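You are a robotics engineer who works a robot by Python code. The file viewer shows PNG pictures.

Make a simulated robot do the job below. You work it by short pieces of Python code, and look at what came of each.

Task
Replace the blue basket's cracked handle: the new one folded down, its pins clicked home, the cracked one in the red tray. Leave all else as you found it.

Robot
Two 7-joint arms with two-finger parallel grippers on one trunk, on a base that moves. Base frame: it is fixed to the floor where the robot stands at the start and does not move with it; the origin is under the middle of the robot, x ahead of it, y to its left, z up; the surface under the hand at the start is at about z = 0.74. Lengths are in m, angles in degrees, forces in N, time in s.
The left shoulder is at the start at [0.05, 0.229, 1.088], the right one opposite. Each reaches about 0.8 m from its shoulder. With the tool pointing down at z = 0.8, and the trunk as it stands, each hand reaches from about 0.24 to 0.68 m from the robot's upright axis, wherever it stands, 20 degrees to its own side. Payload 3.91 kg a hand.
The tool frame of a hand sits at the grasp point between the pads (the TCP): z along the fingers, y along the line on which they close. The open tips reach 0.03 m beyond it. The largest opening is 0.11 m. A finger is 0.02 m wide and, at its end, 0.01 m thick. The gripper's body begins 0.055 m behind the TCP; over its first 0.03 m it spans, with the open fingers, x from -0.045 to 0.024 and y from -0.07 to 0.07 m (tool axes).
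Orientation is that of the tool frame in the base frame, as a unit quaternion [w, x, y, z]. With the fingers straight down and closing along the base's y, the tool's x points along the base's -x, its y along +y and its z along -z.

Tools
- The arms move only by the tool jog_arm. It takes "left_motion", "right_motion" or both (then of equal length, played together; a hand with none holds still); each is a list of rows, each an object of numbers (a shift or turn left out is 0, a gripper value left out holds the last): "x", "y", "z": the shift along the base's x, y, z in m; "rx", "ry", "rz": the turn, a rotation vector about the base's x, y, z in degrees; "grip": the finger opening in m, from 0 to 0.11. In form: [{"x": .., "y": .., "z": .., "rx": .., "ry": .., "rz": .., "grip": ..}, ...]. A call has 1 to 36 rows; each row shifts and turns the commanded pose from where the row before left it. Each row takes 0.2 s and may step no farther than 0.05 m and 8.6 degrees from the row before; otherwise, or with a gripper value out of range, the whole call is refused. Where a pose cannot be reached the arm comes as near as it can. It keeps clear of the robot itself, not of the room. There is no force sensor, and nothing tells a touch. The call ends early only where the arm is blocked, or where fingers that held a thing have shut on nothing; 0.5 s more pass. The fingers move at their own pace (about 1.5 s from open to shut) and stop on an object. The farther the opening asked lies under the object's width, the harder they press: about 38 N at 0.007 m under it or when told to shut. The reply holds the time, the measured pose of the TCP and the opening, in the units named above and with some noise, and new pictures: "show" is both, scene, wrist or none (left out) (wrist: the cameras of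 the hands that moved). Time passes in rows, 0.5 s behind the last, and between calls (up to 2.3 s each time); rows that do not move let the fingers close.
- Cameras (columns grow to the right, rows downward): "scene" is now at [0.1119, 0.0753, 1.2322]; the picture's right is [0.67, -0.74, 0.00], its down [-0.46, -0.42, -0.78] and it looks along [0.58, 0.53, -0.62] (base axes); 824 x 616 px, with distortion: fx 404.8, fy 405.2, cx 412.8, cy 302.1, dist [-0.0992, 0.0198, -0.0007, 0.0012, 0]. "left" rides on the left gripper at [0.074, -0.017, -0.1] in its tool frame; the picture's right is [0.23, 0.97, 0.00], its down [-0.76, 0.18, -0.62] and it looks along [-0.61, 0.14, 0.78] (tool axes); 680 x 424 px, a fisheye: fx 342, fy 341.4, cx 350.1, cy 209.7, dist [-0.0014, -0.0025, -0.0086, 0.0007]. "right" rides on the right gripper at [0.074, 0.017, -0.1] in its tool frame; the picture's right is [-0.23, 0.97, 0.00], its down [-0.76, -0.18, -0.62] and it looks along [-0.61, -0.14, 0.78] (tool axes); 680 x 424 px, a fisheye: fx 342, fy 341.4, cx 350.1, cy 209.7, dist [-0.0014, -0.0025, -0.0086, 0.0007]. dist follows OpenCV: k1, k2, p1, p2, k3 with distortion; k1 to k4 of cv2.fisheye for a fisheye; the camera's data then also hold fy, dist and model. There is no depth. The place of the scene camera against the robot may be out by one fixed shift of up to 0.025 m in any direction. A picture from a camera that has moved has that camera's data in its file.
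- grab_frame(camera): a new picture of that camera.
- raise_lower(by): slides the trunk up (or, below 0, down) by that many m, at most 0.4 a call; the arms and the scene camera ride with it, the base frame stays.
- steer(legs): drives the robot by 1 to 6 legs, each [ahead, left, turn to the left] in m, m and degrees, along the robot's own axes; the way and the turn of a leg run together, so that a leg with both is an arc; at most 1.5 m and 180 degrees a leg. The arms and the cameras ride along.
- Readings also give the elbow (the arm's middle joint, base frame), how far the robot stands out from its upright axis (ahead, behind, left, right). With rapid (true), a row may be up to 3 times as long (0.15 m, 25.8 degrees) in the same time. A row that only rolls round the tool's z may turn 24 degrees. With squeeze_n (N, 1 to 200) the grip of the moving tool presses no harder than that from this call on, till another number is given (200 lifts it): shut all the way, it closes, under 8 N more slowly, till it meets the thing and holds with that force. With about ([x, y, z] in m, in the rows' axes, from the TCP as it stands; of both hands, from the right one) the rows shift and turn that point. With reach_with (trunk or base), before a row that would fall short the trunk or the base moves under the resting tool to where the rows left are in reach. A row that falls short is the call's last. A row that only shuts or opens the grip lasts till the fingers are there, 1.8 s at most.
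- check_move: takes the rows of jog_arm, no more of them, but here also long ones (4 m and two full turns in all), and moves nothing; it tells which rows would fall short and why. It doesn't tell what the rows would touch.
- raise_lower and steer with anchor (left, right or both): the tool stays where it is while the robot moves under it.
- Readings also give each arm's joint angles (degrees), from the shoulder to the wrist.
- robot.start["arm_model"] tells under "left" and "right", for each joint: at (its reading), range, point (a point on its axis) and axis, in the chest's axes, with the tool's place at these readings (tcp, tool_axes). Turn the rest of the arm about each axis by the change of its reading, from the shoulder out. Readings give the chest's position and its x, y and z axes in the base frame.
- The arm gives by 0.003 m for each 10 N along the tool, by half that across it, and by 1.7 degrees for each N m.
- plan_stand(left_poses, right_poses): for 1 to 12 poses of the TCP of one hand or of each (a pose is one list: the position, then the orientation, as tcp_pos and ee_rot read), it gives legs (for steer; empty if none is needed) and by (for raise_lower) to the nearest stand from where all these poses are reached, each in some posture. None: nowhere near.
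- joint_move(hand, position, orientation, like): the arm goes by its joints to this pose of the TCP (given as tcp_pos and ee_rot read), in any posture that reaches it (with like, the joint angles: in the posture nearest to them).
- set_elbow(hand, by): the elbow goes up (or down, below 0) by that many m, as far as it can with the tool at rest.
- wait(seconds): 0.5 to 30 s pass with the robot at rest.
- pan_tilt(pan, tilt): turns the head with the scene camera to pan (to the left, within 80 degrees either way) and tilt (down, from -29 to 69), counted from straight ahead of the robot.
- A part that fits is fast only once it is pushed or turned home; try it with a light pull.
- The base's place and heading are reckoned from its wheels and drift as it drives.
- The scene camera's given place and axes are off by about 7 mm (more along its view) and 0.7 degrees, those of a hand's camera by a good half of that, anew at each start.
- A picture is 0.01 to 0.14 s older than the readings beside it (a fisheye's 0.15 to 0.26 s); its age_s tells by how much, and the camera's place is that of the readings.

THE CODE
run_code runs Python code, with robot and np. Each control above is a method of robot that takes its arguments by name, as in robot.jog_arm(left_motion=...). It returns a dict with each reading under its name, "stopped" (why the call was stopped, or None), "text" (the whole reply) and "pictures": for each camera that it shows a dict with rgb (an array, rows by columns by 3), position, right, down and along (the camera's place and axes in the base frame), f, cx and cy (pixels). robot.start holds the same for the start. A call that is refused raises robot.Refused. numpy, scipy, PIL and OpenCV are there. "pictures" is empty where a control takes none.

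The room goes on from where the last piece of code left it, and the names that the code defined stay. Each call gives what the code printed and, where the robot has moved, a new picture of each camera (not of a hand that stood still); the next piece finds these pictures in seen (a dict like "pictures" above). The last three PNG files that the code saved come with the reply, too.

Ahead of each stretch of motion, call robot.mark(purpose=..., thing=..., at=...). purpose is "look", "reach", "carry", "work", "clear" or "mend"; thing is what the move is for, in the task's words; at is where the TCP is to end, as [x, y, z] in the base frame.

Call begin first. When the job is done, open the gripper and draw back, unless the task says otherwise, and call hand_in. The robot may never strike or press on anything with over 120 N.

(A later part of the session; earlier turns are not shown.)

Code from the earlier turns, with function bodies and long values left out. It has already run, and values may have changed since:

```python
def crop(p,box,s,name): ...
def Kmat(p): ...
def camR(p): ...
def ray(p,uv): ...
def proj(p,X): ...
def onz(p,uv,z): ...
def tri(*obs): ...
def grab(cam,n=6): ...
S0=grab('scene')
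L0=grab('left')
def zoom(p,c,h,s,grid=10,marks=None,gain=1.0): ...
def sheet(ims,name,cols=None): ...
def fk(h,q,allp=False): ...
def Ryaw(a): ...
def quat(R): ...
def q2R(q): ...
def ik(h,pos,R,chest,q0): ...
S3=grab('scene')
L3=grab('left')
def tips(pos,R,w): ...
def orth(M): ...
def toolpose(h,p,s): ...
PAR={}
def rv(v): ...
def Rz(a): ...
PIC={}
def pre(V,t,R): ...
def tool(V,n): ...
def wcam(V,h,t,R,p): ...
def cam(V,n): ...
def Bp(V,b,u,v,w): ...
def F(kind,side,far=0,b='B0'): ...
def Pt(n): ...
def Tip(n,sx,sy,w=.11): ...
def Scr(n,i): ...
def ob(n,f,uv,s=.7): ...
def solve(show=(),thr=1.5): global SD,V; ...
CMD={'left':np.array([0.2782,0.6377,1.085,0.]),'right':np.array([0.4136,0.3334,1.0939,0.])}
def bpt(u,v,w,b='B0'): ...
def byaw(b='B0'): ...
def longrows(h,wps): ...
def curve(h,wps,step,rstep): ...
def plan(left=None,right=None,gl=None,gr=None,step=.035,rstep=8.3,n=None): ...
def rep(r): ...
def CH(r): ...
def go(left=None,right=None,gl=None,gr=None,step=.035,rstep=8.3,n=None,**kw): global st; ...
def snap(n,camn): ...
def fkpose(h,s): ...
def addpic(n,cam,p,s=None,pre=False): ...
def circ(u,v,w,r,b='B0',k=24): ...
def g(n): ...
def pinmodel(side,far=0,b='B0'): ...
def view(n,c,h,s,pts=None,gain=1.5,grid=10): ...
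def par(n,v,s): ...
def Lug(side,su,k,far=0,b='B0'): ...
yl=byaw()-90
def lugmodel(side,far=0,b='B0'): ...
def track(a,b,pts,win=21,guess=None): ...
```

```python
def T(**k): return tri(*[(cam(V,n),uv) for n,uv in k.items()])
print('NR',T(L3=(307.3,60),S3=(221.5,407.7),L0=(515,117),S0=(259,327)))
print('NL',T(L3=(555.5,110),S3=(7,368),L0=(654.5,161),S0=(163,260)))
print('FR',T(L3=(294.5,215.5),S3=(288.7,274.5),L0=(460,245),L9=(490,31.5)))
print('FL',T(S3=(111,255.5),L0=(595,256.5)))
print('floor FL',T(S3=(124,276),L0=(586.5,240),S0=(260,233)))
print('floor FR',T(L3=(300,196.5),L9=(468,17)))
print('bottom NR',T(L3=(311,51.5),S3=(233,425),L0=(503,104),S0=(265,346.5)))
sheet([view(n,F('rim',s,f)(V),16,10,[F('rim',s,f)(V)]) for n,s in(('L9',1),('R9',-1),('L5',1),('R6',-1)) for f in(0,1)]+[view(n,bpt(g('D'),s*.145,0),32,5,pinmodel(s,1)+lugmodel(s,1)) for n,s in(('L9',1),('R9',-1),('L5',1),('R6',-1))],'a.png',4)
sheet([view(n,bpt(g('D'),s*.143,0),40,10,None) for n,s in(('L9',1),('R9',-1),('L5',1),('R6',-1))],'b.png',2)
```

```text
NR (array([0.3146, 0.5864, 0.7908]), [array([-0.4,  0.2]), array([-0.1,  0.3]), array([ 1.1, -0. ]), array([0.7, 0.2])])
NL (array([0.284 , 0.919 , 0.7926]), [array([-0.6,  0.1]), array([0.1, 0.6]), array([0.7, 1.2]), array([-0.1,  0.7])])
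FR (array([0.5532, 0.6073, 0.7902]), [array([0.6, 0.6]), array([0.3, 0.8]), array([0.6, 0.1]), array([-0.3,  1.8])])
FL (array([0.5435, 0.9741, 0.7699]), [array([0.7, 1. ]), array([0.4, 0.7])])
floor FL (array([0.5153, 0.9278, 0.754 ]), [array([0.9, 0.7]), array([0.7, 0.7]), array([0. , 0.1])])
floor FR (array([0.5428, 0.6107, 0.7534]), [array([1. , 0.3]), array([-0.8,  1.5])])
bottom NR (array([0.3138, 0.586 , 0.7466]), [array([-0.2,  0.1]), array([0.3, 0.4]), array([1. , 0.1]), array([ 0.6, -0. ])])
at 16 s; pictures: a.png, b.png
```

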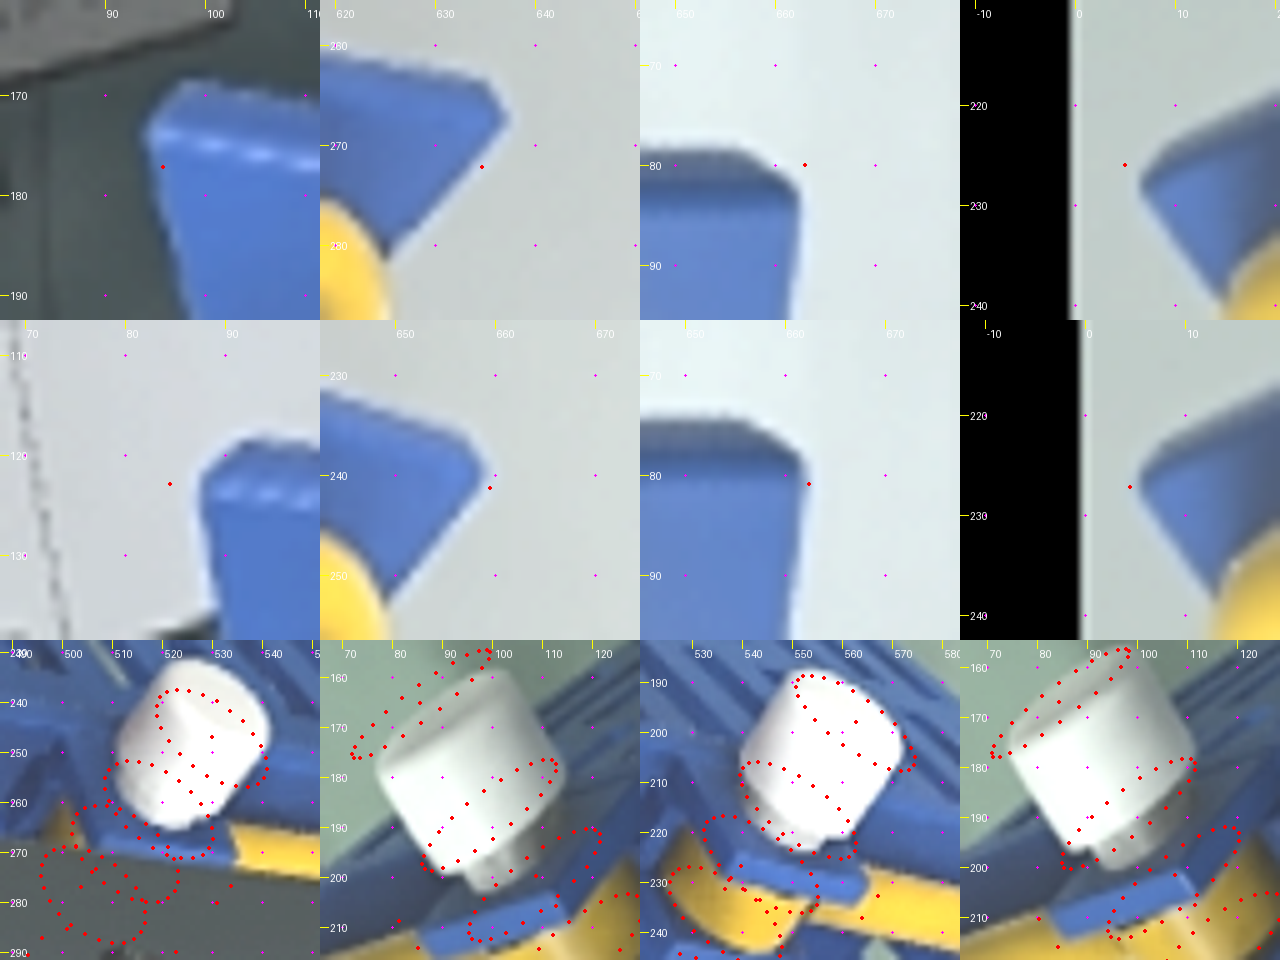

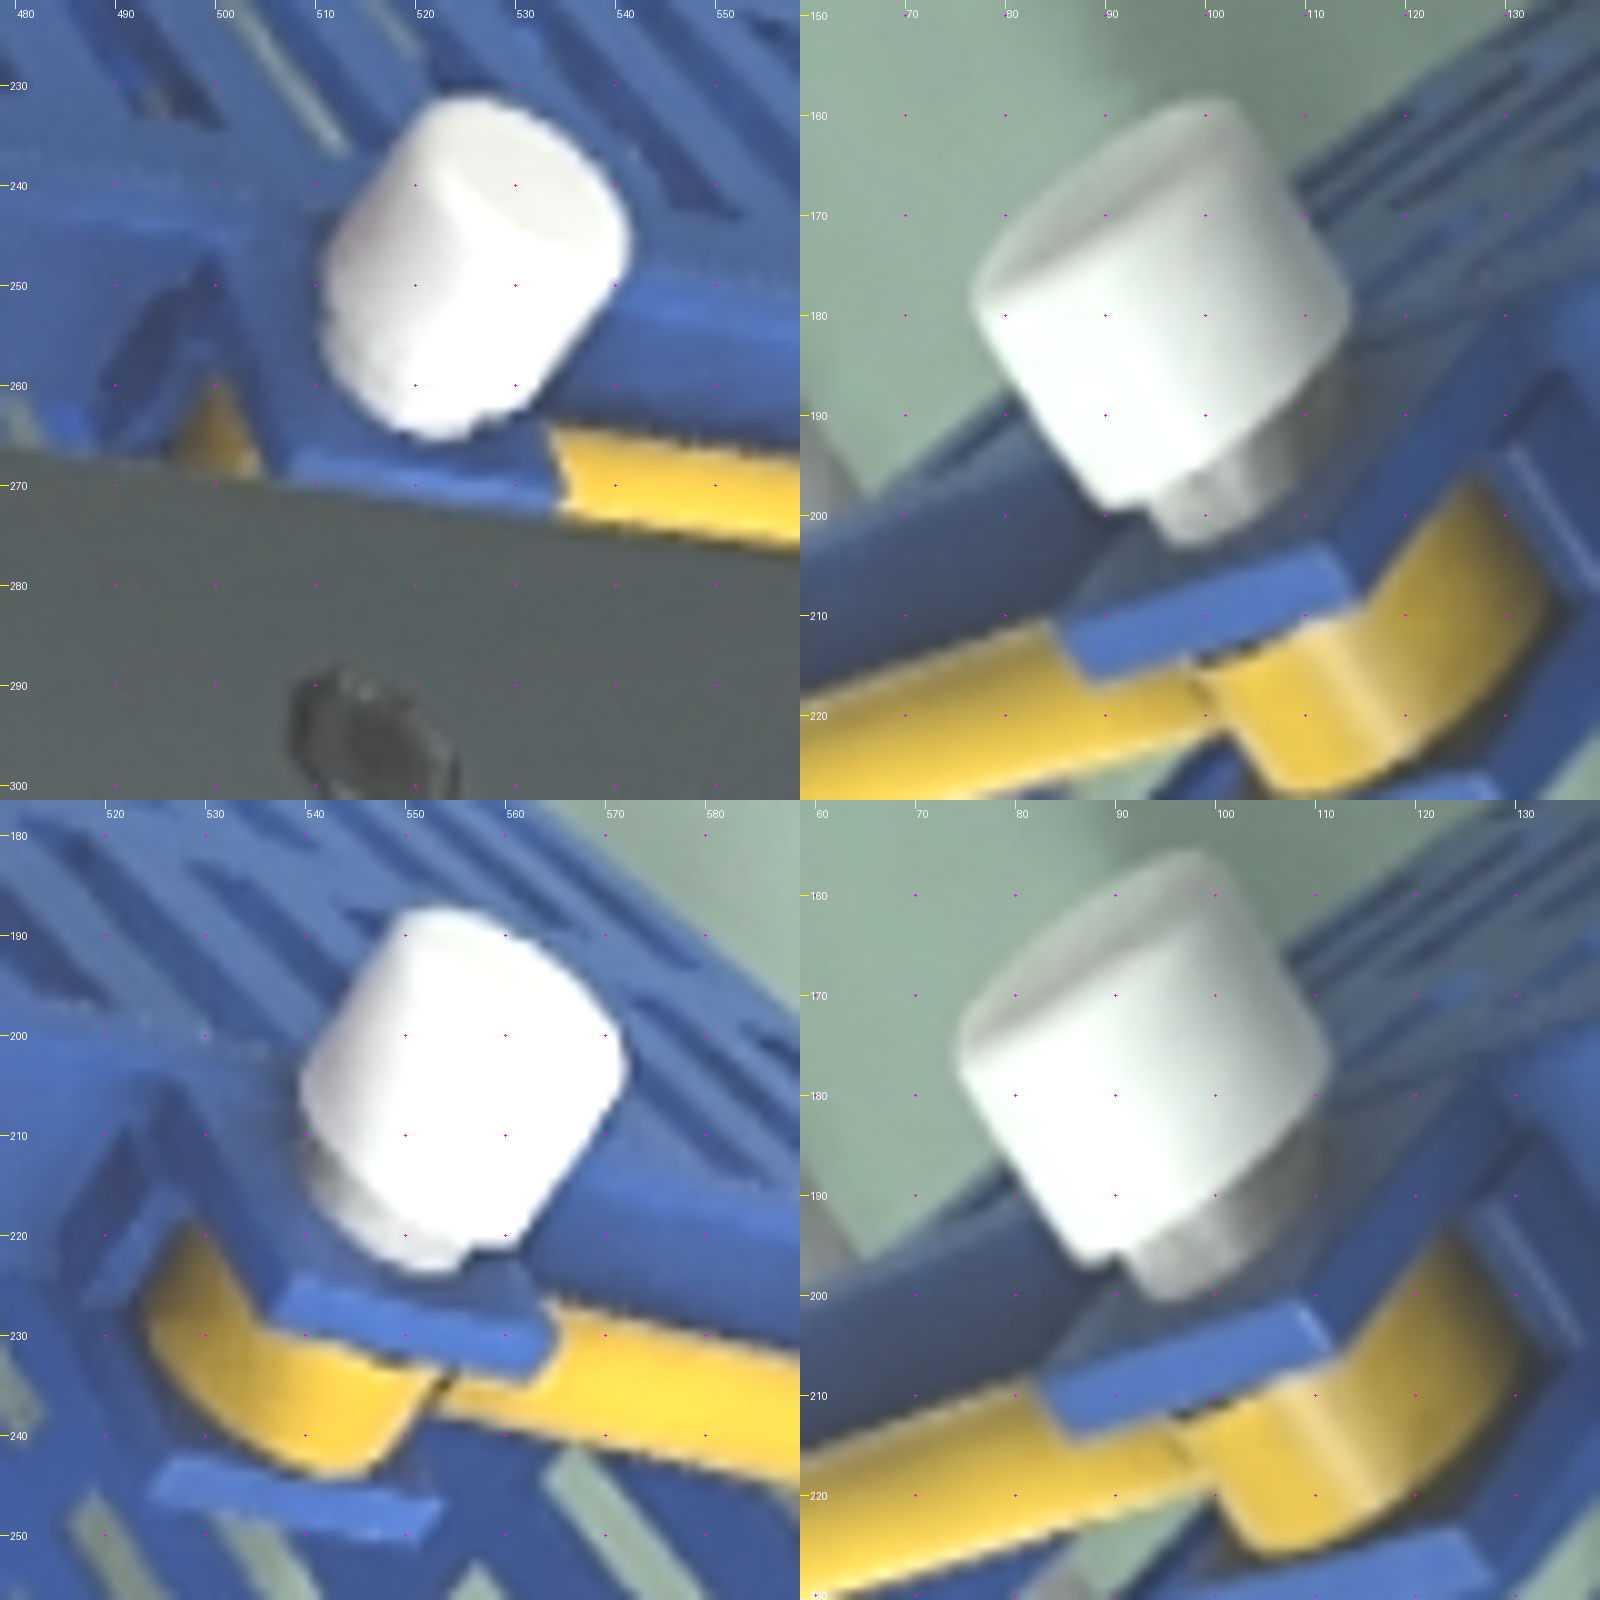

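```python
par('B1',V['B0'],1);par('B2',V['B0'],1)
def Bp(V,b,u,v,w):
    B=V[b]; z=B[2] if b=='NH' else V['B0'][2]
    return np.array([B[0],B[1],z])+Rz(B[3])@np.array([u,v,w],float)
for n,b,k,s,fa,uv in [('L5','B0','rim',1,0,(87.2,123)),('L5','B0','rim',1,1,(659.3,239.8)),('L5','B0','face',1,0,(368.2,148)),('L5','B0','head',1,0,(365.7,159.3)),('L5','B0','head',1,1,(555.8,204.2)),
 ('R6','B1','rim',-1,0,(662.5,80)),('R6','B1','rim',-1,1,(5,227)),('R6','B1','head',-1,1,(92.8,176.5)),('R6','B1','head',-1,0,(320.5,104.3)),
 ('R9','B2','rim',-1,0,(662.8,84)),('R9','B2','rim',-1,1,(6.2,228.3)),('R9','B2','head',-1,1,(95.6,179)),('R9','B2','head',-1,0,(324.5,108.4)),
 ('L9','B2','rim',1,0,(93.8,173.6)),('L9','B2','rim',1,1,(637.4,267.6)),('L9','B2','head',1,1,(526.2,247.2))]: ob(n,F(k,s,fa,b),uv,.6)
for n,b,s,fa,l in [('L5','B0',1,0,[(-1,0,(336,183.3)),(1,0,(384.5,192.3)),(1,1,(383.3,198.6)),(-1,2,(330.7,206)),(1,2,(376,214.3))]),
 ('L5','B0',1,1,[(-1,0,(538.5,223.3)),(1,0,(565.8,229.8)),(-1,1,(536,228.5)),(1,1,(563,235.2)),(-1,2,(526.8,241.7)),(1,2,(554,246.8)),(-1,3,(524,246)),(1,3,(551.3,251.2))]),
 ('R6','B1',-1,1,[(1,0,(81.8,208.2)),(-1,0,(108.5,200.2)),(1,1,(85.7,214.8)),(-1,1,(112.3,206.3))]),
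 ('R9','B2',-1,1,[(1,0,(84.7,210.7)),(-1,0,(112,202.5)),(1,1,(88.7,217.2)),(-1,1,(115.7,209))]),
 ('R9','B2',-1,0,[(1,0,(298.5,153.7)),(-1,0,(365.7,140.3)),(1,1,(301.3,162.3)),(-1,1,(366.8,149.7)),(1,2,(311,184.3)),(-1,2,(373.7,172.8))]),
 ('R6','B1',-1,0,[(1,0,(295.5,149.5)),(1,1,(298.3,158.3)),(-1,0,(361.7,135.5))])]:
    for su,k,uv in l: ob(n,Lug(s,su,k,fa,b),uv,.7)
SREF=[(('rim',1,0),(273.2,357.5)),(('rim',-1,0),(590.8,398.3)),(('bot',1,0),(349.3,418.3)),(('head',1,1),(339.2,192.5))]
def sceneobs(n,b,use=(0,1,2,3)):
    t=track(S3,PIC[n]['p'],[u for k,u in SREF],win=15)
    for i in use:
        k,u=SREF[i]
        if t[i,2]>.93: ob(n,F(*k,b),np.array(u)+t[i,:2],.6)
    print(t)
sceneobs('S6','B1');sceneobs('S9','B2')
solve(['B0','B1','B2','We','Wh','Wf','D','A','Wr','hr','H','lug','NH','m_left','m_right','tipz'])
```

```text
[[ 0.25    0.5     0.9946]
 [ 0.625   0.      0.9966]
 [ 0.      0.25    0.9935]
 [-0.25    0.125   0.9777]]
[[-2.25    0.625   0.9805]
 [-2.      0.375   0.9941]
 [-2.      0.5     0.9922]
 [-2.25   -0.25    0.9811]]
res S0 [528.  298.5] [1.  1.5]
res S1 [152.5 309. ] [2.9 0.4]
res R0 [552. 137.] [-2.4 -0.6]
res R3 [537.3 117.2] [-1.6 -0.2]
res R3 [294.6 266.6] [1.5 0.1]
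res S3 [509.  440.3] [-1.6 -0. ]
rms 0.48716646125919716
B0 [0.4786 0.3512 0.9403 0.083 ] [0.0002 0.0002 0.0006 0.0009]
B1 [0.4781 0.3511 0.9413 0.0848] [0.0003 0.0003 1.     0.0014]
B2 [0.4775 0.3536 0.9413 0.0858] [0.0002 0.0002 1.     0.0012]
We [0.1321] [0.0002]
Wh [0.1504] [0.0002]
Wf [0.1563] [0.0002]
D [0.1085] [0.0002]
A [0.1513] [0.0002]
Wr [0.1396] [0.0002]
hr [0.0109] [0.0002]
H [0.2002] [0.0008]
lug [0.0108 0.008  0.1404 0.1371 0.1275 0.1241] [0.     0.0002 0.0002 0.0002 0.0002 0.0002]
NH [ 0.3491 -0.113   0.7482  0.0773] [0.0007 0.0008 0.0011 0.0026]
m_left [-0.004  -0.0061 -0.0025  0.0026 -0.0067  0.0011] [0.0003 0.0001 0.0006 0.0008 0.0015 0.001 ]
m_right [ 0.0019  0.0008  0.003   0.0055  0.0017 -0.0033] [0.0003 0.0001 0.0006 0.0007 0.0015 0.001 ]
tipz [0.03] [0.0005]
at 16 s; pictures: none, as the robot has not moved
```

```python
yl=byaw('B2')-90; yr=byaw('B2')+90
robot.mark(purpose='carry',thing='left pin (lay it by in the red tray)',at=[.44,.72,.778])
go(left=[[.452,.64,.925,yl],[.44,.715,.83,yl],[.44,.72,.793,yl]],right=[[*bpt(0,-.112,.036,'B2'),yr],[*bpt(0,-.125,.048,'B2'),yr],[*bpt(0,-.151,.044,'B2'),yr],[*bpt(0,-.153,.024,'B2'),yr]],step=.03)
snap('L10','left');snap('R10','right');snap('S10','scene')
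sheet([view('R10',bpt(0,-.14,0,'B2'),48,8,pinmodel(-1,0,'B2')+lugmodel(-1,0,'B2')),view('S10',[.44,.71,.76],48,8,None)],'a.png')
```

```text
t 18.6 stopped None chest [-0.0012, 0.281, 1.0887]
left cmd [  0.44     0.72     0.793  -85.0817] err mm [ 0.8 -1.2 -1.3] fk [-0.4 -0.4 -0.9] deg [ 0.  -0.2 -0.3] w 0.0138 [-59.2, 120.7, 24.6, 91.2, 108.2, -52.9, -68.6]
right cmd [ 0.4907  0.2012  0.9643 94.9183] err mm [-0.7  0.7 -2.1] fk [-0.2  0.6 -0.1] deg [ 0.2  0.  -0.3] w 0.0401 [95.2, 24.0, -85.5, 87.1, 94.5, -96.7, -31.1]
at 19 s; pictures: scene, right, left, a.png
```

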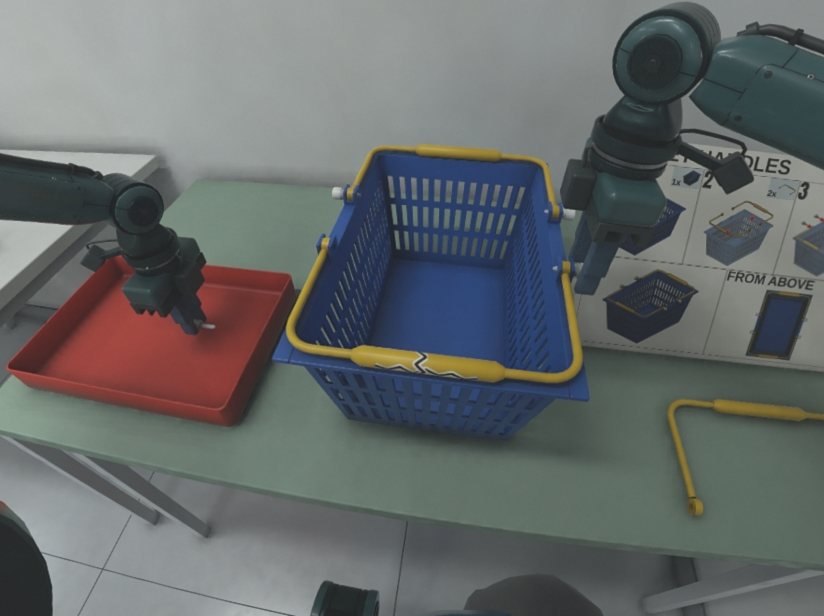

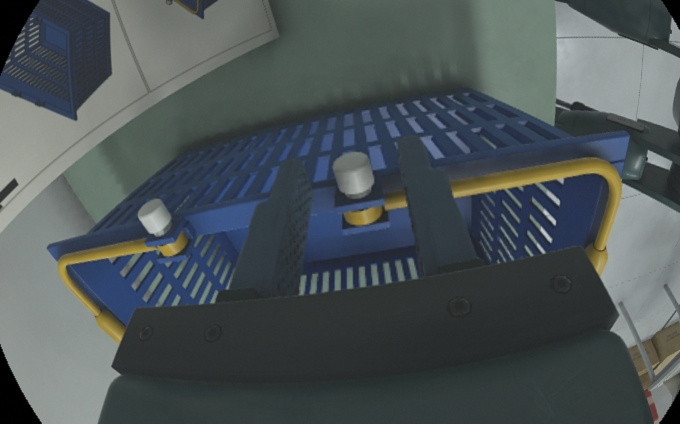

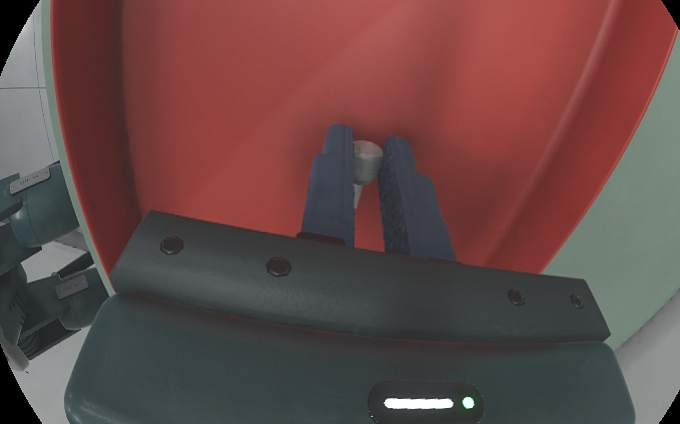

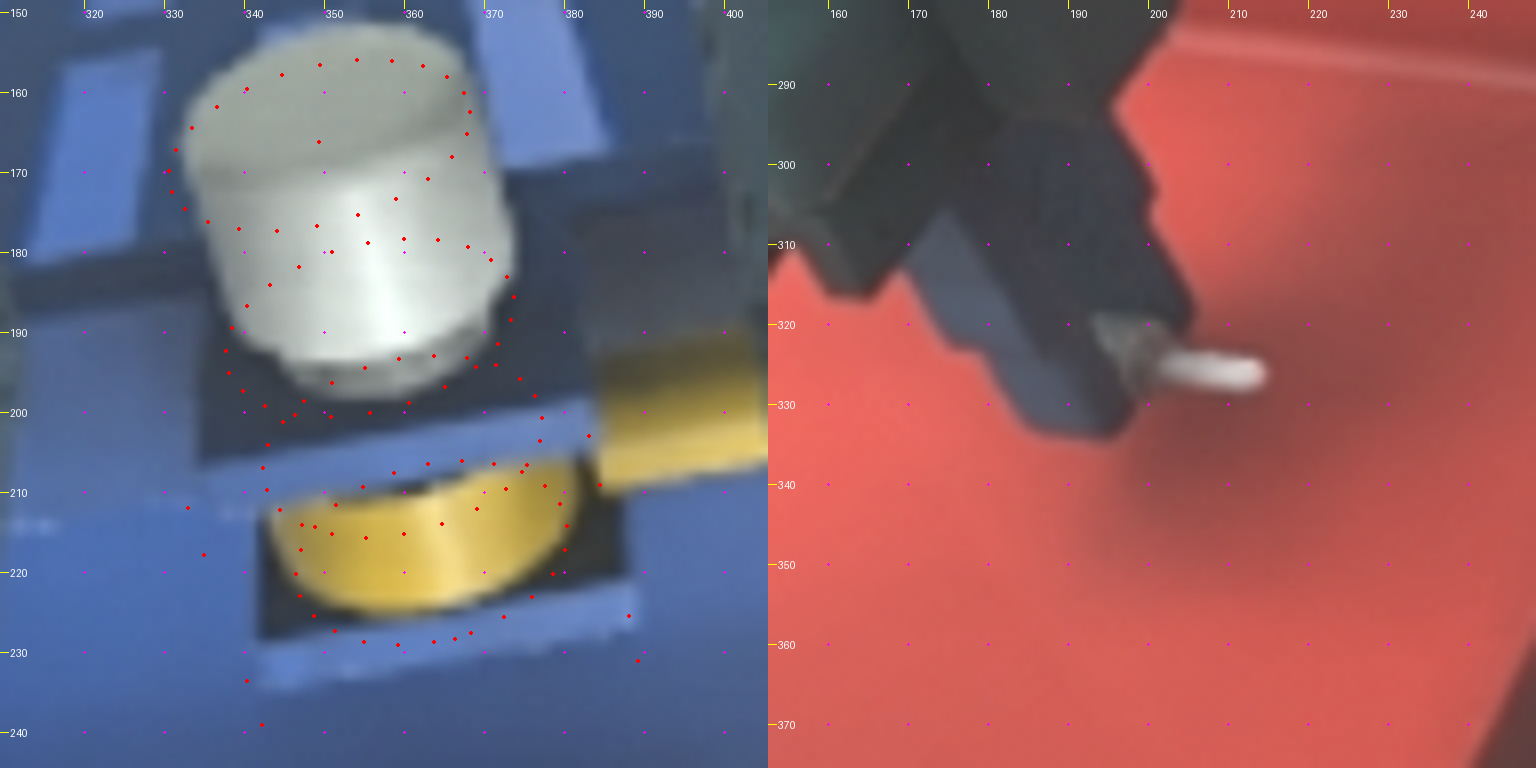

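```python
print(track(S9,S10,[(273,358),(588,398),(420,362),(348,418),(338,193),(325,243),(460,153),(509,440)]))
sheet([view('R10',F('rim',-1,f,'B2')(V),16,12,[F('rim',-1,f,'B2')(V)]) for f in(0,1)]+[view('R10',F('bot',-1,0,'B2')(V),16,12,[F('bot',-1,0,'B2')(V)]),view('R10',bpt(g('D'),-.14,0,'B2'),32,6,pinmodel(-1,1,'B2')+lugmodel(-1,1,'B2'))]+[view(n,F('bot',s,0,b)(V),16,12,[F('bot',s,0,b)(V)]) for n,s,b in (('L5',1,'B0'),('L9',1,'B2'),('R6',-1,'B1'),('R9',-1,'B2'))],'a.png',4)
sheet([view('R10',bpt(g('D'),-.14,0,'B2'),40,10),view('R10',bpt(0,-.14,0,'B2'),50,8)],'b.png')
def tipsN(n,h): 
    s=PIC[n]['s']; t,R=fkpose(h,s); return tips(t,R,s[h+'_gripper_width'])
sheet([view(n,tipsN(n,h).mean(0),30,7,tipsN(n,h),2) for h in('left','right') for n in('S4','S6','S9','S10')],'c.png',4)
```

```text
[[ 0.375   0.125   0.9931]
 [ 0.5     0.125   0.997 ]
 [ 0.375   0.125   0.9945]
 [ 0.     -0.125   0.9934]
 [ 0.25    0.375   0.9758]
 [ 0.25    0.125   0.9576]
 [-1.125   0.      0.9996]
 [ 0.625   0.25    0.9825]]
at 19 s; pictures: a.png, b.png, c.png
```

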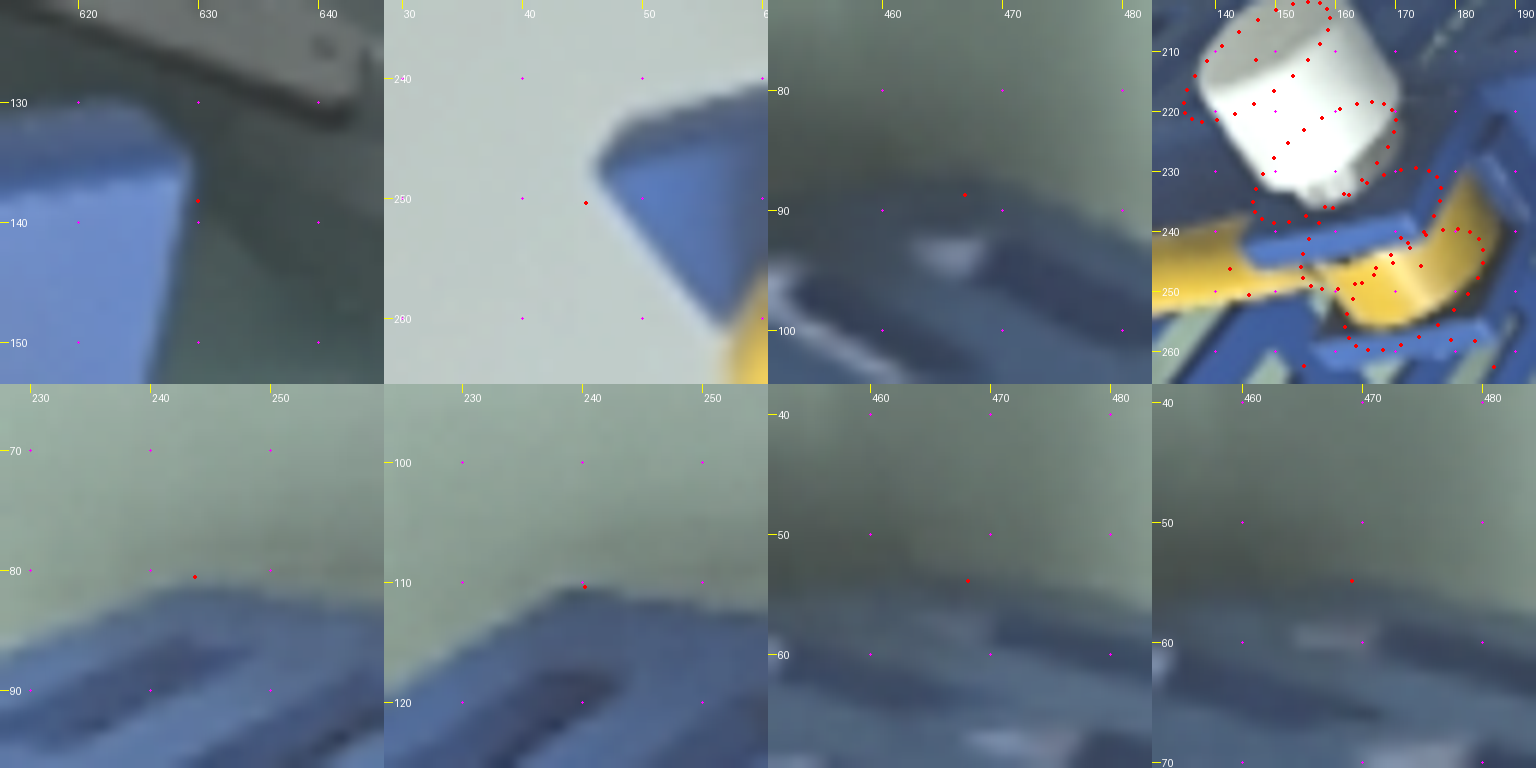

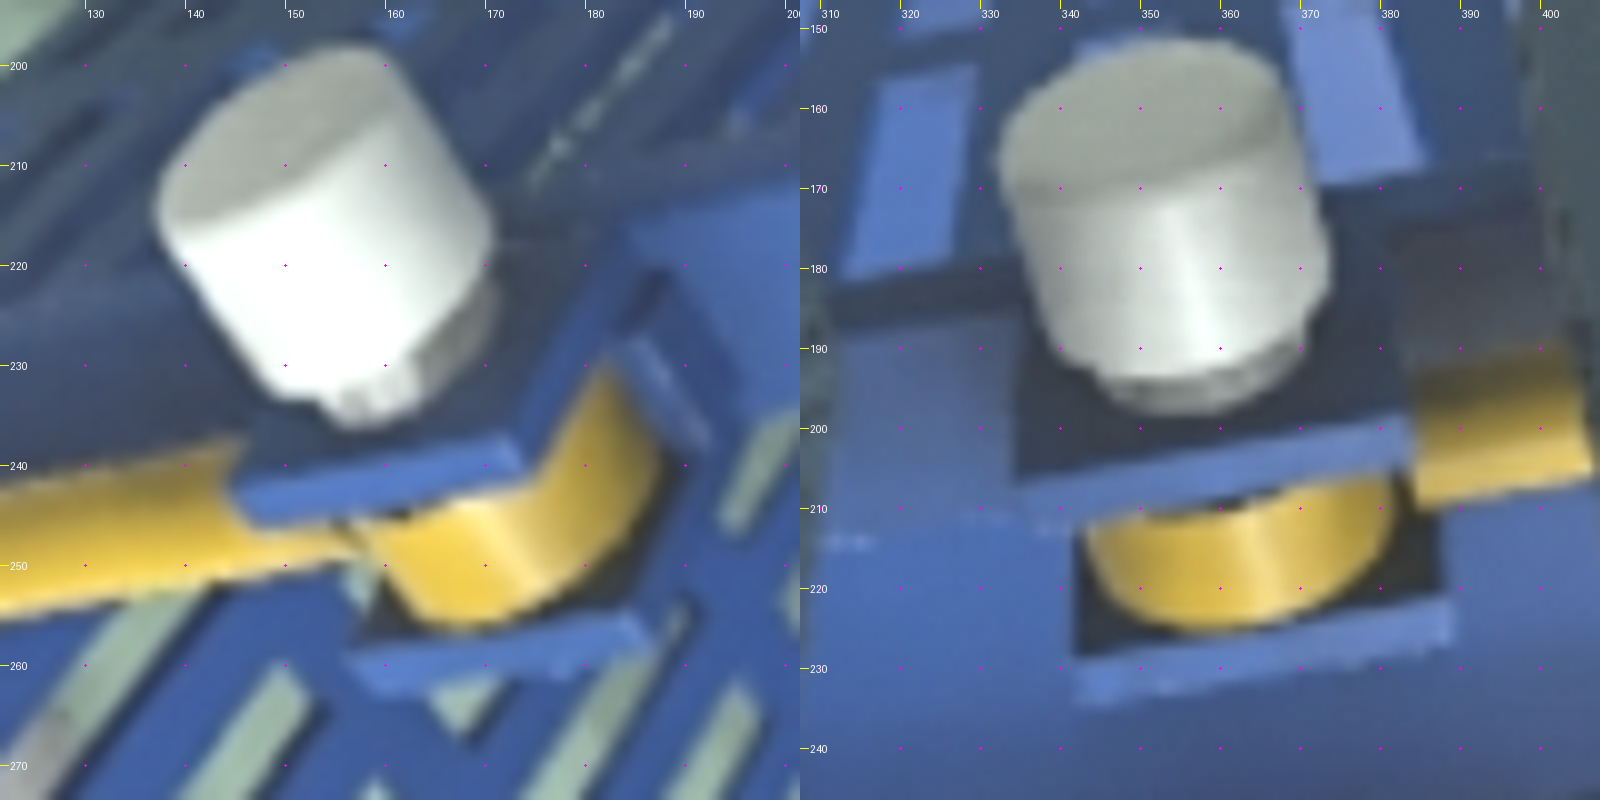

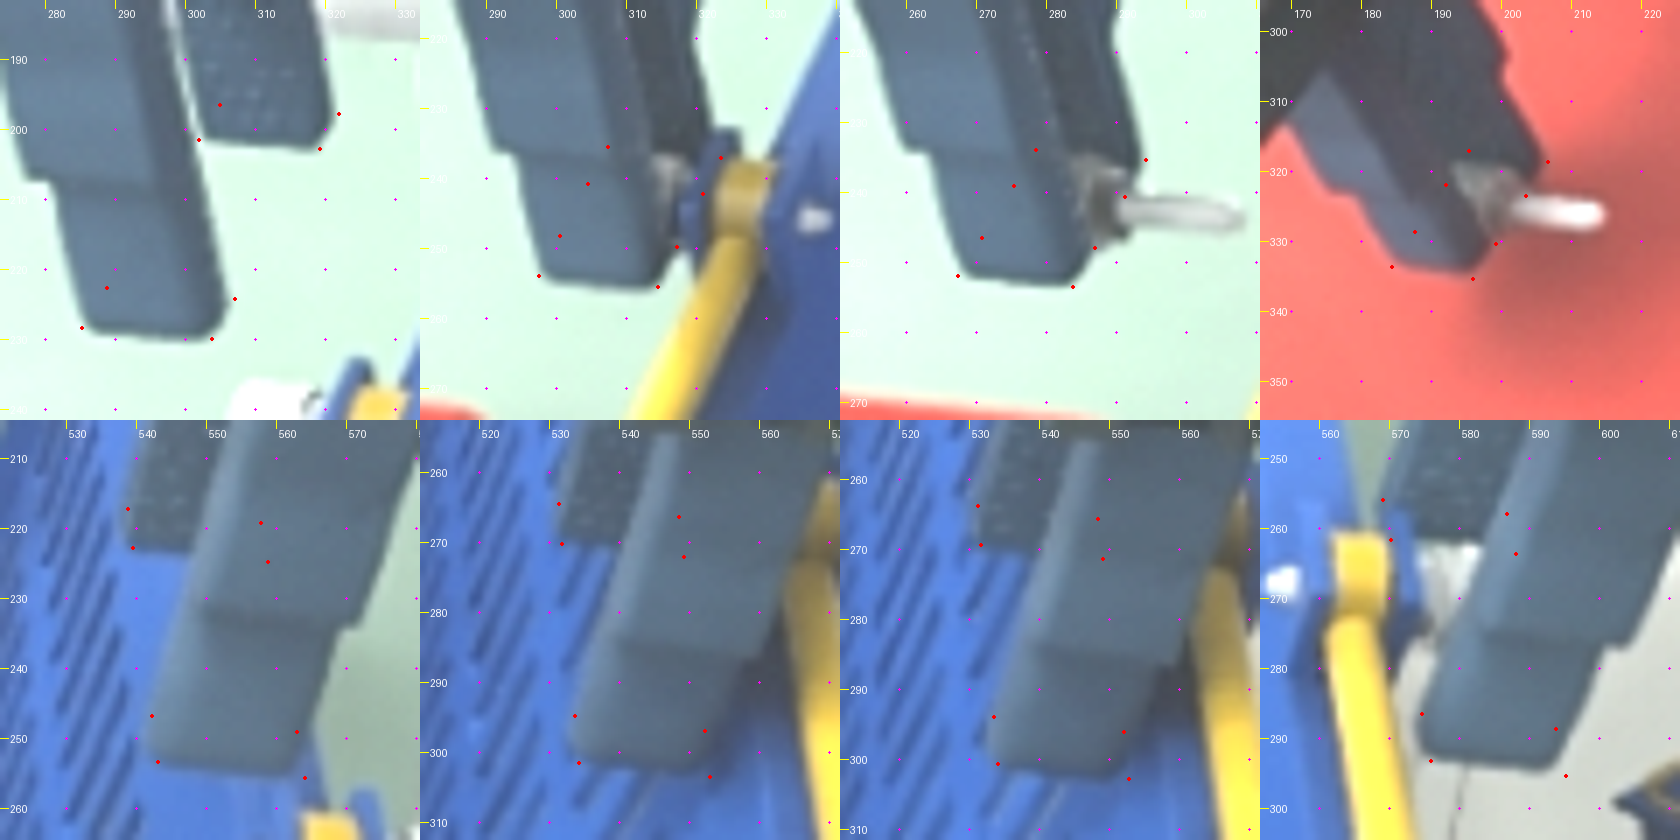

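```python
for n in PAR:
    if n.startswith('n_'): PAR[n][2]=np.array([.0005]*3+[.0015]*3)
def addpic(n,cam,p,s=None,pre=False):
    PIC[n]=dict(cam=cam,p=p,pre=pre,s=s)
    if cam!='scene':
        PIC[n]['tool']=fkpose(cam,s); par('n_'+n,np.zeros(6),np.array([.0005]*3+[.0015]*3))
par('B3',V['B2'],1)
for k,s,fa,uv in [('rim',-1,0,(629.5,135.2)),('rim',-1,1,(45.7,247.7)),('head',-1,1,(153.8,215.8)),('head',-1,0,(353,172.6)),('face',-1,0,(350.3,161.6))]: ob('R10',F(k,s,fa,'B3'),uv,.6)
for fa,l in [(0,[(1,0,(334,207.2)),(-1,0,(383.5,198.2)),(-1,1,(385,204.3)),(1,2,(341.3,229)),(-1,2,(388.7,220.7)),(1,3,(342.5,234.8)),(-1,3,(389.6,226.8))]),(1,[(1,0,(143.8,242)),(-1,0,(172.3,236.8)),(1,1,(147,246.5)),(-1,1,(175,241.7)),(1,2,(156,258.7)),(-1,2,(184.5,254.3))])]:
    for su,k,uv in l: ob('R10',Lug(-1,su,k,fa,'B3'),uv,.7)
sceneobs('S10','B3')
solve(['B0','B1','B2','B3','We','Wh','Wf','D','A','Wr','hr','H','lug','NH','m_left','m_right','tipz','n_R10','n_R9','n_R6','n_R4','n_L5','n_L9'])
t,R=tool(V,'R10'); print('pin head in right tool',R.T@(F('head',-1,0,'B3')(V)-t))
t,R=tool(V,'L5'); print('pin head in left tool',R.T@(F('head',1,0,'B0')(V)-t))
go(left=[[.44,.72,.779,yl]],step=.004)
snap('L11','left')
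```

```text
[[-1.875   0.875   0.9914]
 [-1.625   0.5     0.9939]
 [-1.875   0.375   0.9885]
 [-2.      0.25    0.9942]]
res S0 [528.  298.5] [1.  1.5]
res S1 [152.5 309. ] [2.9 0.4]
res R0 [552. 137.] [-2.5 -0.7]
res R3 [537.3 117.2] [-1.6 -0.3]
res S3 [509.  440.3] [-1.6 -0. ]
rms 0.4540160191833398
B0 [0.4786 0.3512 0.9401 0.0831] [0.0002 0.0002 0.0006 0.0011]
B1 [0.4781 0.351  0.9413 0.0846] [0.0004 0.0003 1.     0.0016]
B2 [0.4775 0.3536 0.9413 0.0856] [0.0003 0.0003 1.     0.0014]
B3 [0.4773 0.3528 0.9413 0.0844] [0.0004 0.0003 1.     0.0016]
We [0.1321] [0.0002]
Wh [0.1504] [0.0002]
Wf [0.1563] [0.0002]
D [0.1084] [0.0003]
A [0.1513] [0.0003]
Wr [0.1396] [0.0002]
hr [0.0109] [0.0002]
H [0.2] [0.0008]
lug [0.0108 0.008  0.1405 0.1371 0.1276 0.1241] [0.     0.0002 0.0002 0.0002 0.0002 0.0002]
NH [ 0.3491 -0.113   0.7478  0.0772] [0.0008 0.0008 0.0012 0.0027]
m_left [-0.0041 -0.0061 -0.0025  0.0024 -0.0061  0.0012] [0.0003 0.0002 0.0006 0.0009 0.0016 0.0012]
m_right [ 0.0019  0.0008  0.003   0.0056  0.0014 -0.003 ] [0.0003 0.0001 0.0006 0.0008 0.0017 0.0012]
tipz [0.03] [0.0005]
n_R10 [ 0.      0.0003  0.0014  0.0002 -0.0008 -0.0004] [0.0004 0.0004 0.0003 0.0015 0.0011 0.0013]
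n_R9 [-0.0003  0.0001 -0.0004  0.0002  0.0001  0.0012] [0.0003 0.0003 0.0003 0.0015 0.0011 0.0012]
n_R6 [-0.     -0.0004 -0.0001  0.0001 -0.0006 -0.0001] [0.0004 0.0003 0.0003 0.0015 0.0011 0.0013]
n_R4 [ 0.0001 -0.0005 -0.0005 -0.0002 -0.0001 -0.0004] [0.0003 0.0003 0.0003 0.0015 0.0012 0.0011]
n_L5 [-0.0003  0.0003  0.001   0.0001  0.0003 -0.0008] [0.0003 0.0003 0.0003 0.0015 0.0012 0.0011]
n_L9 [ 0.0001 -0.0005  0.0001 -0.0001 -0.0007 -0.0014] [0.0004 0.0004 0.0003 0.0015 0.0013 0.0013]
pin head in right tool [-0.0008  0.0005  0.0255]
pin head in left tool [-0.0029  0.0006  0.0263]
t 20.0 stopped None chest [-0.0013, 0.2808, 1.0887]
left cmd [  0.44     0.72     0.779  -85.0817] err mm [-1.2 -0.4 -0.3] fk [-0.2 -0.3  0.1] deg [-0.1 -0.1 -0.1] w 0.0138 [-60.2, 123.2, 21.6, 90.3, 110.8, -49.0, -69.5]
right cmd [ 0.4907  0.2012  0.9643 94.9183] err mm [-0.7  0.6 -1.8] fk [ 0.2  0.4 -0. ] deg [ 0.2  0.  -0.3] w 0.0401 [95.2, 24.0, -85.5, 87.0, 94.5, -96.7, -31.1]
at 20 s; pictures: scene, left
```

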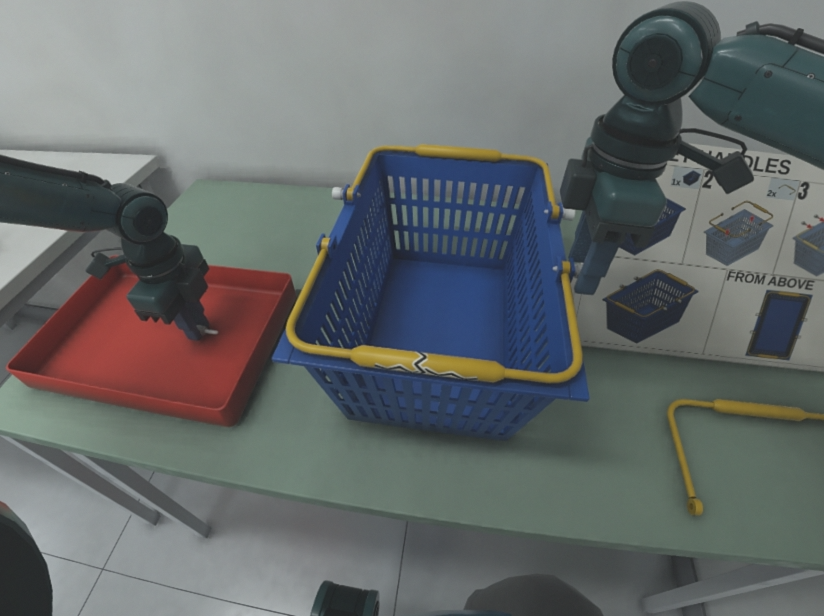

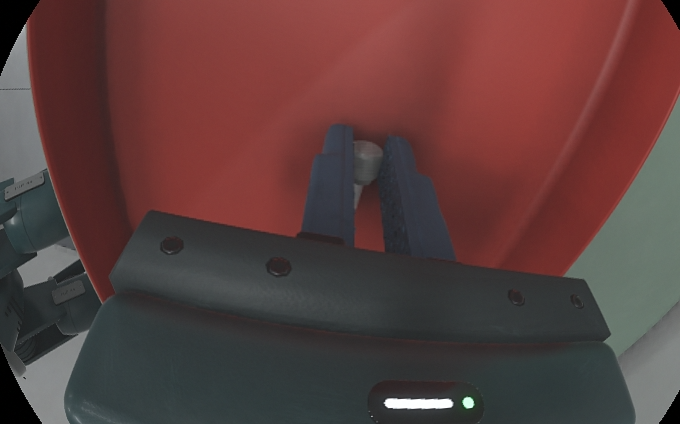

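```python
def tshift(h,d): c=CMD[h].copy(); c[:3]+=Ryaw(c[3])@np.array(d); return c
go(left=[[.44,.72,.776,yl]],right=[tshift('right',[.0022,.0005,.0015])],gr=.03,step=.002)
snap('L12','left');snap('R12','right')
print(track(L11,L12,[(368,148),(25,186),(62,290)]),track(L10,L11,[(368,148),(29,181),(72,288)]))
print(track(R10,R12,[(353,172),(153,215),(629,135)],win=41))
```

```text
t 21.3 stopped None chest [-0.0017, 0.2805, 1.0888]
left cmd [  0.44     0.72     0.776  -85.0817] err mm [ 0.2 -1.8  2.1] fk [-0.2 -0.3  1.5] deg [-0.1 -0.1 -0.1] w 0.0138 [-60.6, 123.2, 21.8, 90.1, 110.9, -48.9, -69.6]
right cmd [ 0.4904  0.199   0.9628 94.9183] err mm [-1.   0.8  0.6] fk [-0.4  0.3 -0.2] deg [0.2 0.  0.1] w 0.0302 [95.0, 24.5, -85.5, 87.6, 94.3, -96.6, -31.6]
[[ 0.125   0.125   0.9954]
 [-0.5     1.      0.9815]
 [ 0.      0.875   0.9489]] [[-0.125   0.25    0.971 ]
 [-5.75    5.5     0.9755]
 [-3.625   5.125   0.9568]]
[[-1.25    7.375   0.9703]
 [-2.25    4.875   0.994 ]
 [ 0.      3.875   0.9526]]
at 21 s; pictures: scene, right
```

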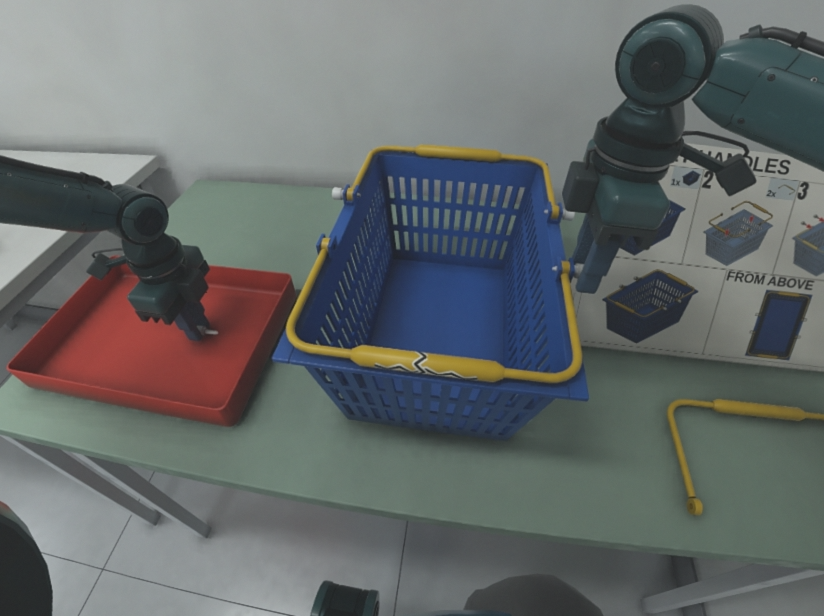

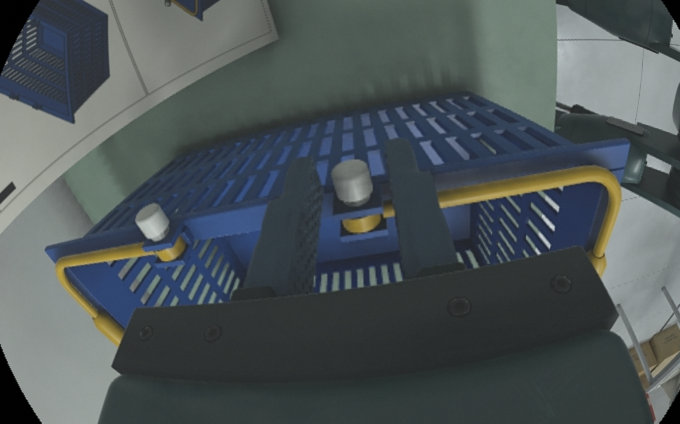

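```python
robot.mark(purpose='clear',thing='left pin',at=[.44,.72,.777])
st=robot.jog_arm(left_motion=[{'z':.001,'grip':.016},{'grip':.02},{'grip':.036}]); CMD['left'][2]+=.001; rep(st)
snap('L13','left');snap('S13','scene')
sheet([zoom(L12,(365,175),50,8,gain=1.5),zoom(L13,(365,175),50,8,gain=1.5)],'a.png')
```

```text
t 22.2 stopped None chest [-0.0012, 0.2809, 1.0887]
left cmd [  0.44     0.72     0.777  -85.0817] err mm [-0.3 -0.6 -2.5] fk [ 0.  -0.2 -0.5] deg [-0.2 -0.  -0.3] w 0.0363 [-60.8, 123.3, 21.8, 90.0, 110.9, -48.7, -69.6]
right cmd [ 0.4904  0.199   0.9628 94.9183] err mm [-0.5  1.   0.4] fk [-0.   0.  -0.1] deg [0.  0.  0.1] w 0.0302 [95.0, 24.5, -85.5, 87.5, 94.3, -96.6, -31.5]
at 22 s; pictures: scene, left, a.png
```

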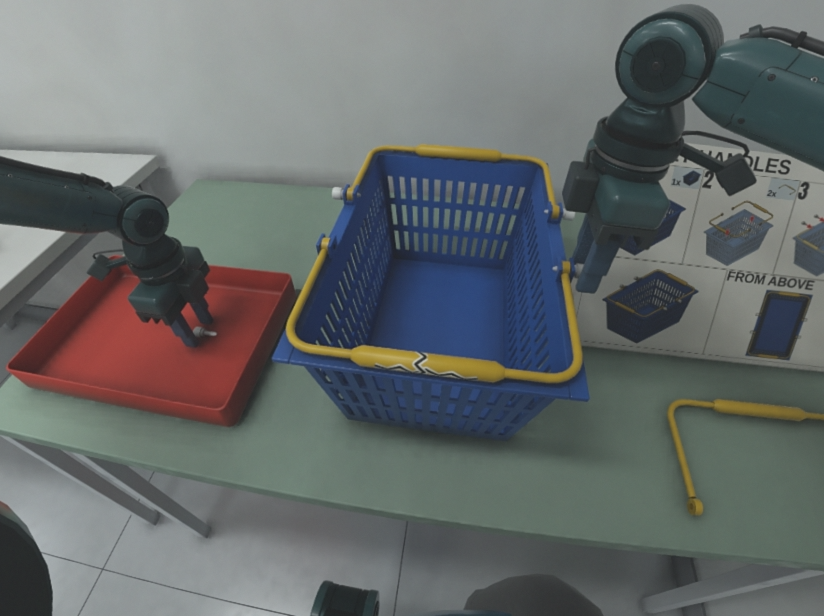

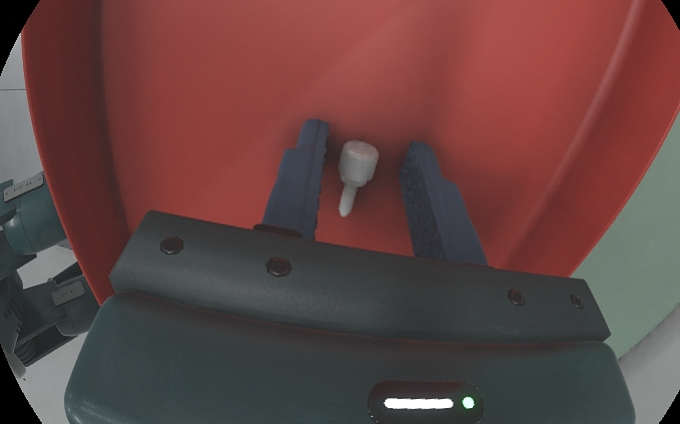

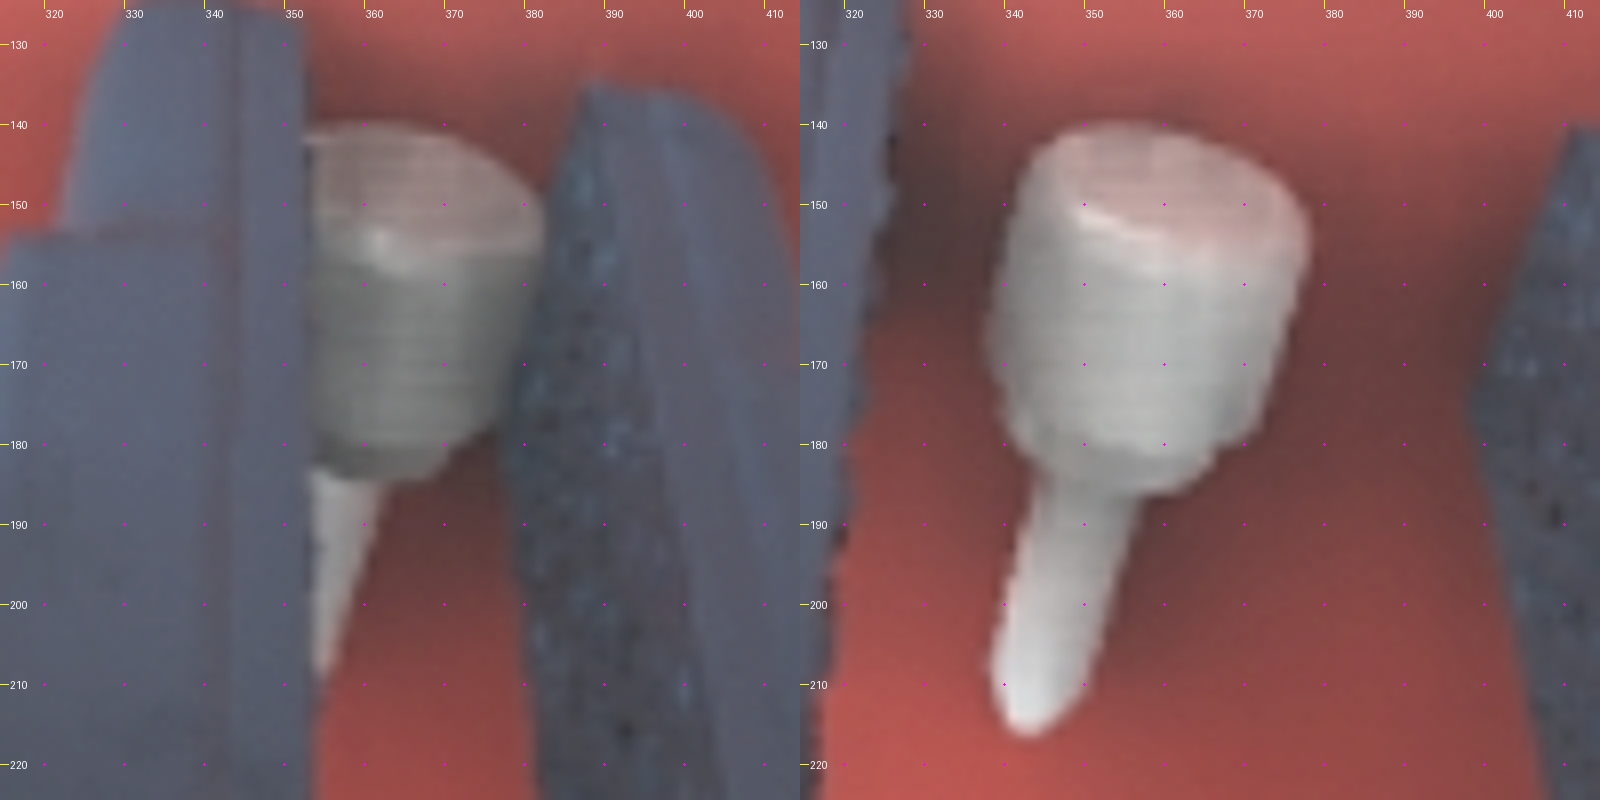

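```python
yl=byaw('B3')-90
robot.mark(purpose='reach',thing="blue basket's left wall (steady it) and the cracked handle's right pin",at=bpt(0,.1115,.004,'B3').tolist())
go(left=[[.44,.715,.83,yl],[.455,.60,.975,yl],[*bpt(0,.13,.062,'B3'),yl],[*bpt(0,.108,.045,'B3'),yl]],gl=.04,step=.035)
snap('L14','left');snap('S14','scene')
go(left=[[*bpt(0,.109,.03,'B3'),yl],[*bpt(0,.1115,.004,'B3'),yl]],gr=0,step=.012)
snap('L15','left');snap('R15','right');snap('S15','scene')
print(track(S14,S15,[(273,358),(588,398),(420,362),(348,418),(203,333)]))
sheet([zoom(R12,(355,195),50,8,gain=1.8),zoom(R15,(355,195),50,8,gain=1.8),view('L14',bpt(0,.135,0,'B3'),50,8,lugmodel(1,0,'B3')),view('L15',bpt(0,.135,0,'B3'),50,8,lugmodel(1,0,'B3'))],'a.png',2)
sheet([zoom(p,(203,333),25,10) for p in(S13,S14,S15)],'b.png')
```

```text
t 25.2 stopped None chest [-0.0012, 0.2809, 1.089]
left cmd [  0.4682   0.4604   0.9851 -85.1655] err mm [-0.3 -1.  -1.1] fk [-0.8 -1.4 -1.1] deg [ 0.   0.  -0.2] w 0.0399 [-50.7, 146.4, 51.6, 98.4, 120.8, -73.7, -36.2]
right cmd [ 0.4904  0.199   0.9628 94.9183] err mm [-0.6  1.2  0.2] fk [-0.7  1.  -0.2] deg [0.  0.  0.1] w 0.0302 [95.0, 24.4, -85.5, 87.6, 94.3, -96.6, -31.5]
t 26.7 stopped None chest [-0.0012, 0.2809, 1.0891]
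left cmd [  0.4679   0.4639   0.9441 -85.1655] err mm [ 0.3 -1.4 -2. ] fk [ 0.3 -0.8 -0.6] deg [-0.1  0.1 -0.2] w 0.0399 [-54.2, 146.2, 49.2, 100.0, 117.4, -68.6, -35.1]
right cmd [ 0.4904  0.199   0.9628 94.9183] err mm [-0.6  1.2  0.3] fk [-0.7  1.  -0.2] deg [0.  0.  0.1] w 0.0139 [95.0, 24.4, -85.5, 87.6, 94.3, -96.6, -31.5]
[[-0.125   0.125   0.9971]
 [-0.25    0.5     0.9968]
 [-0.375   0.25    0.9951]
 [-0.375   0.      0.9979]
 [ 0.      0.      0.9987]]
at 27 s; pictures: scene, right, left, a.png, b.png
```

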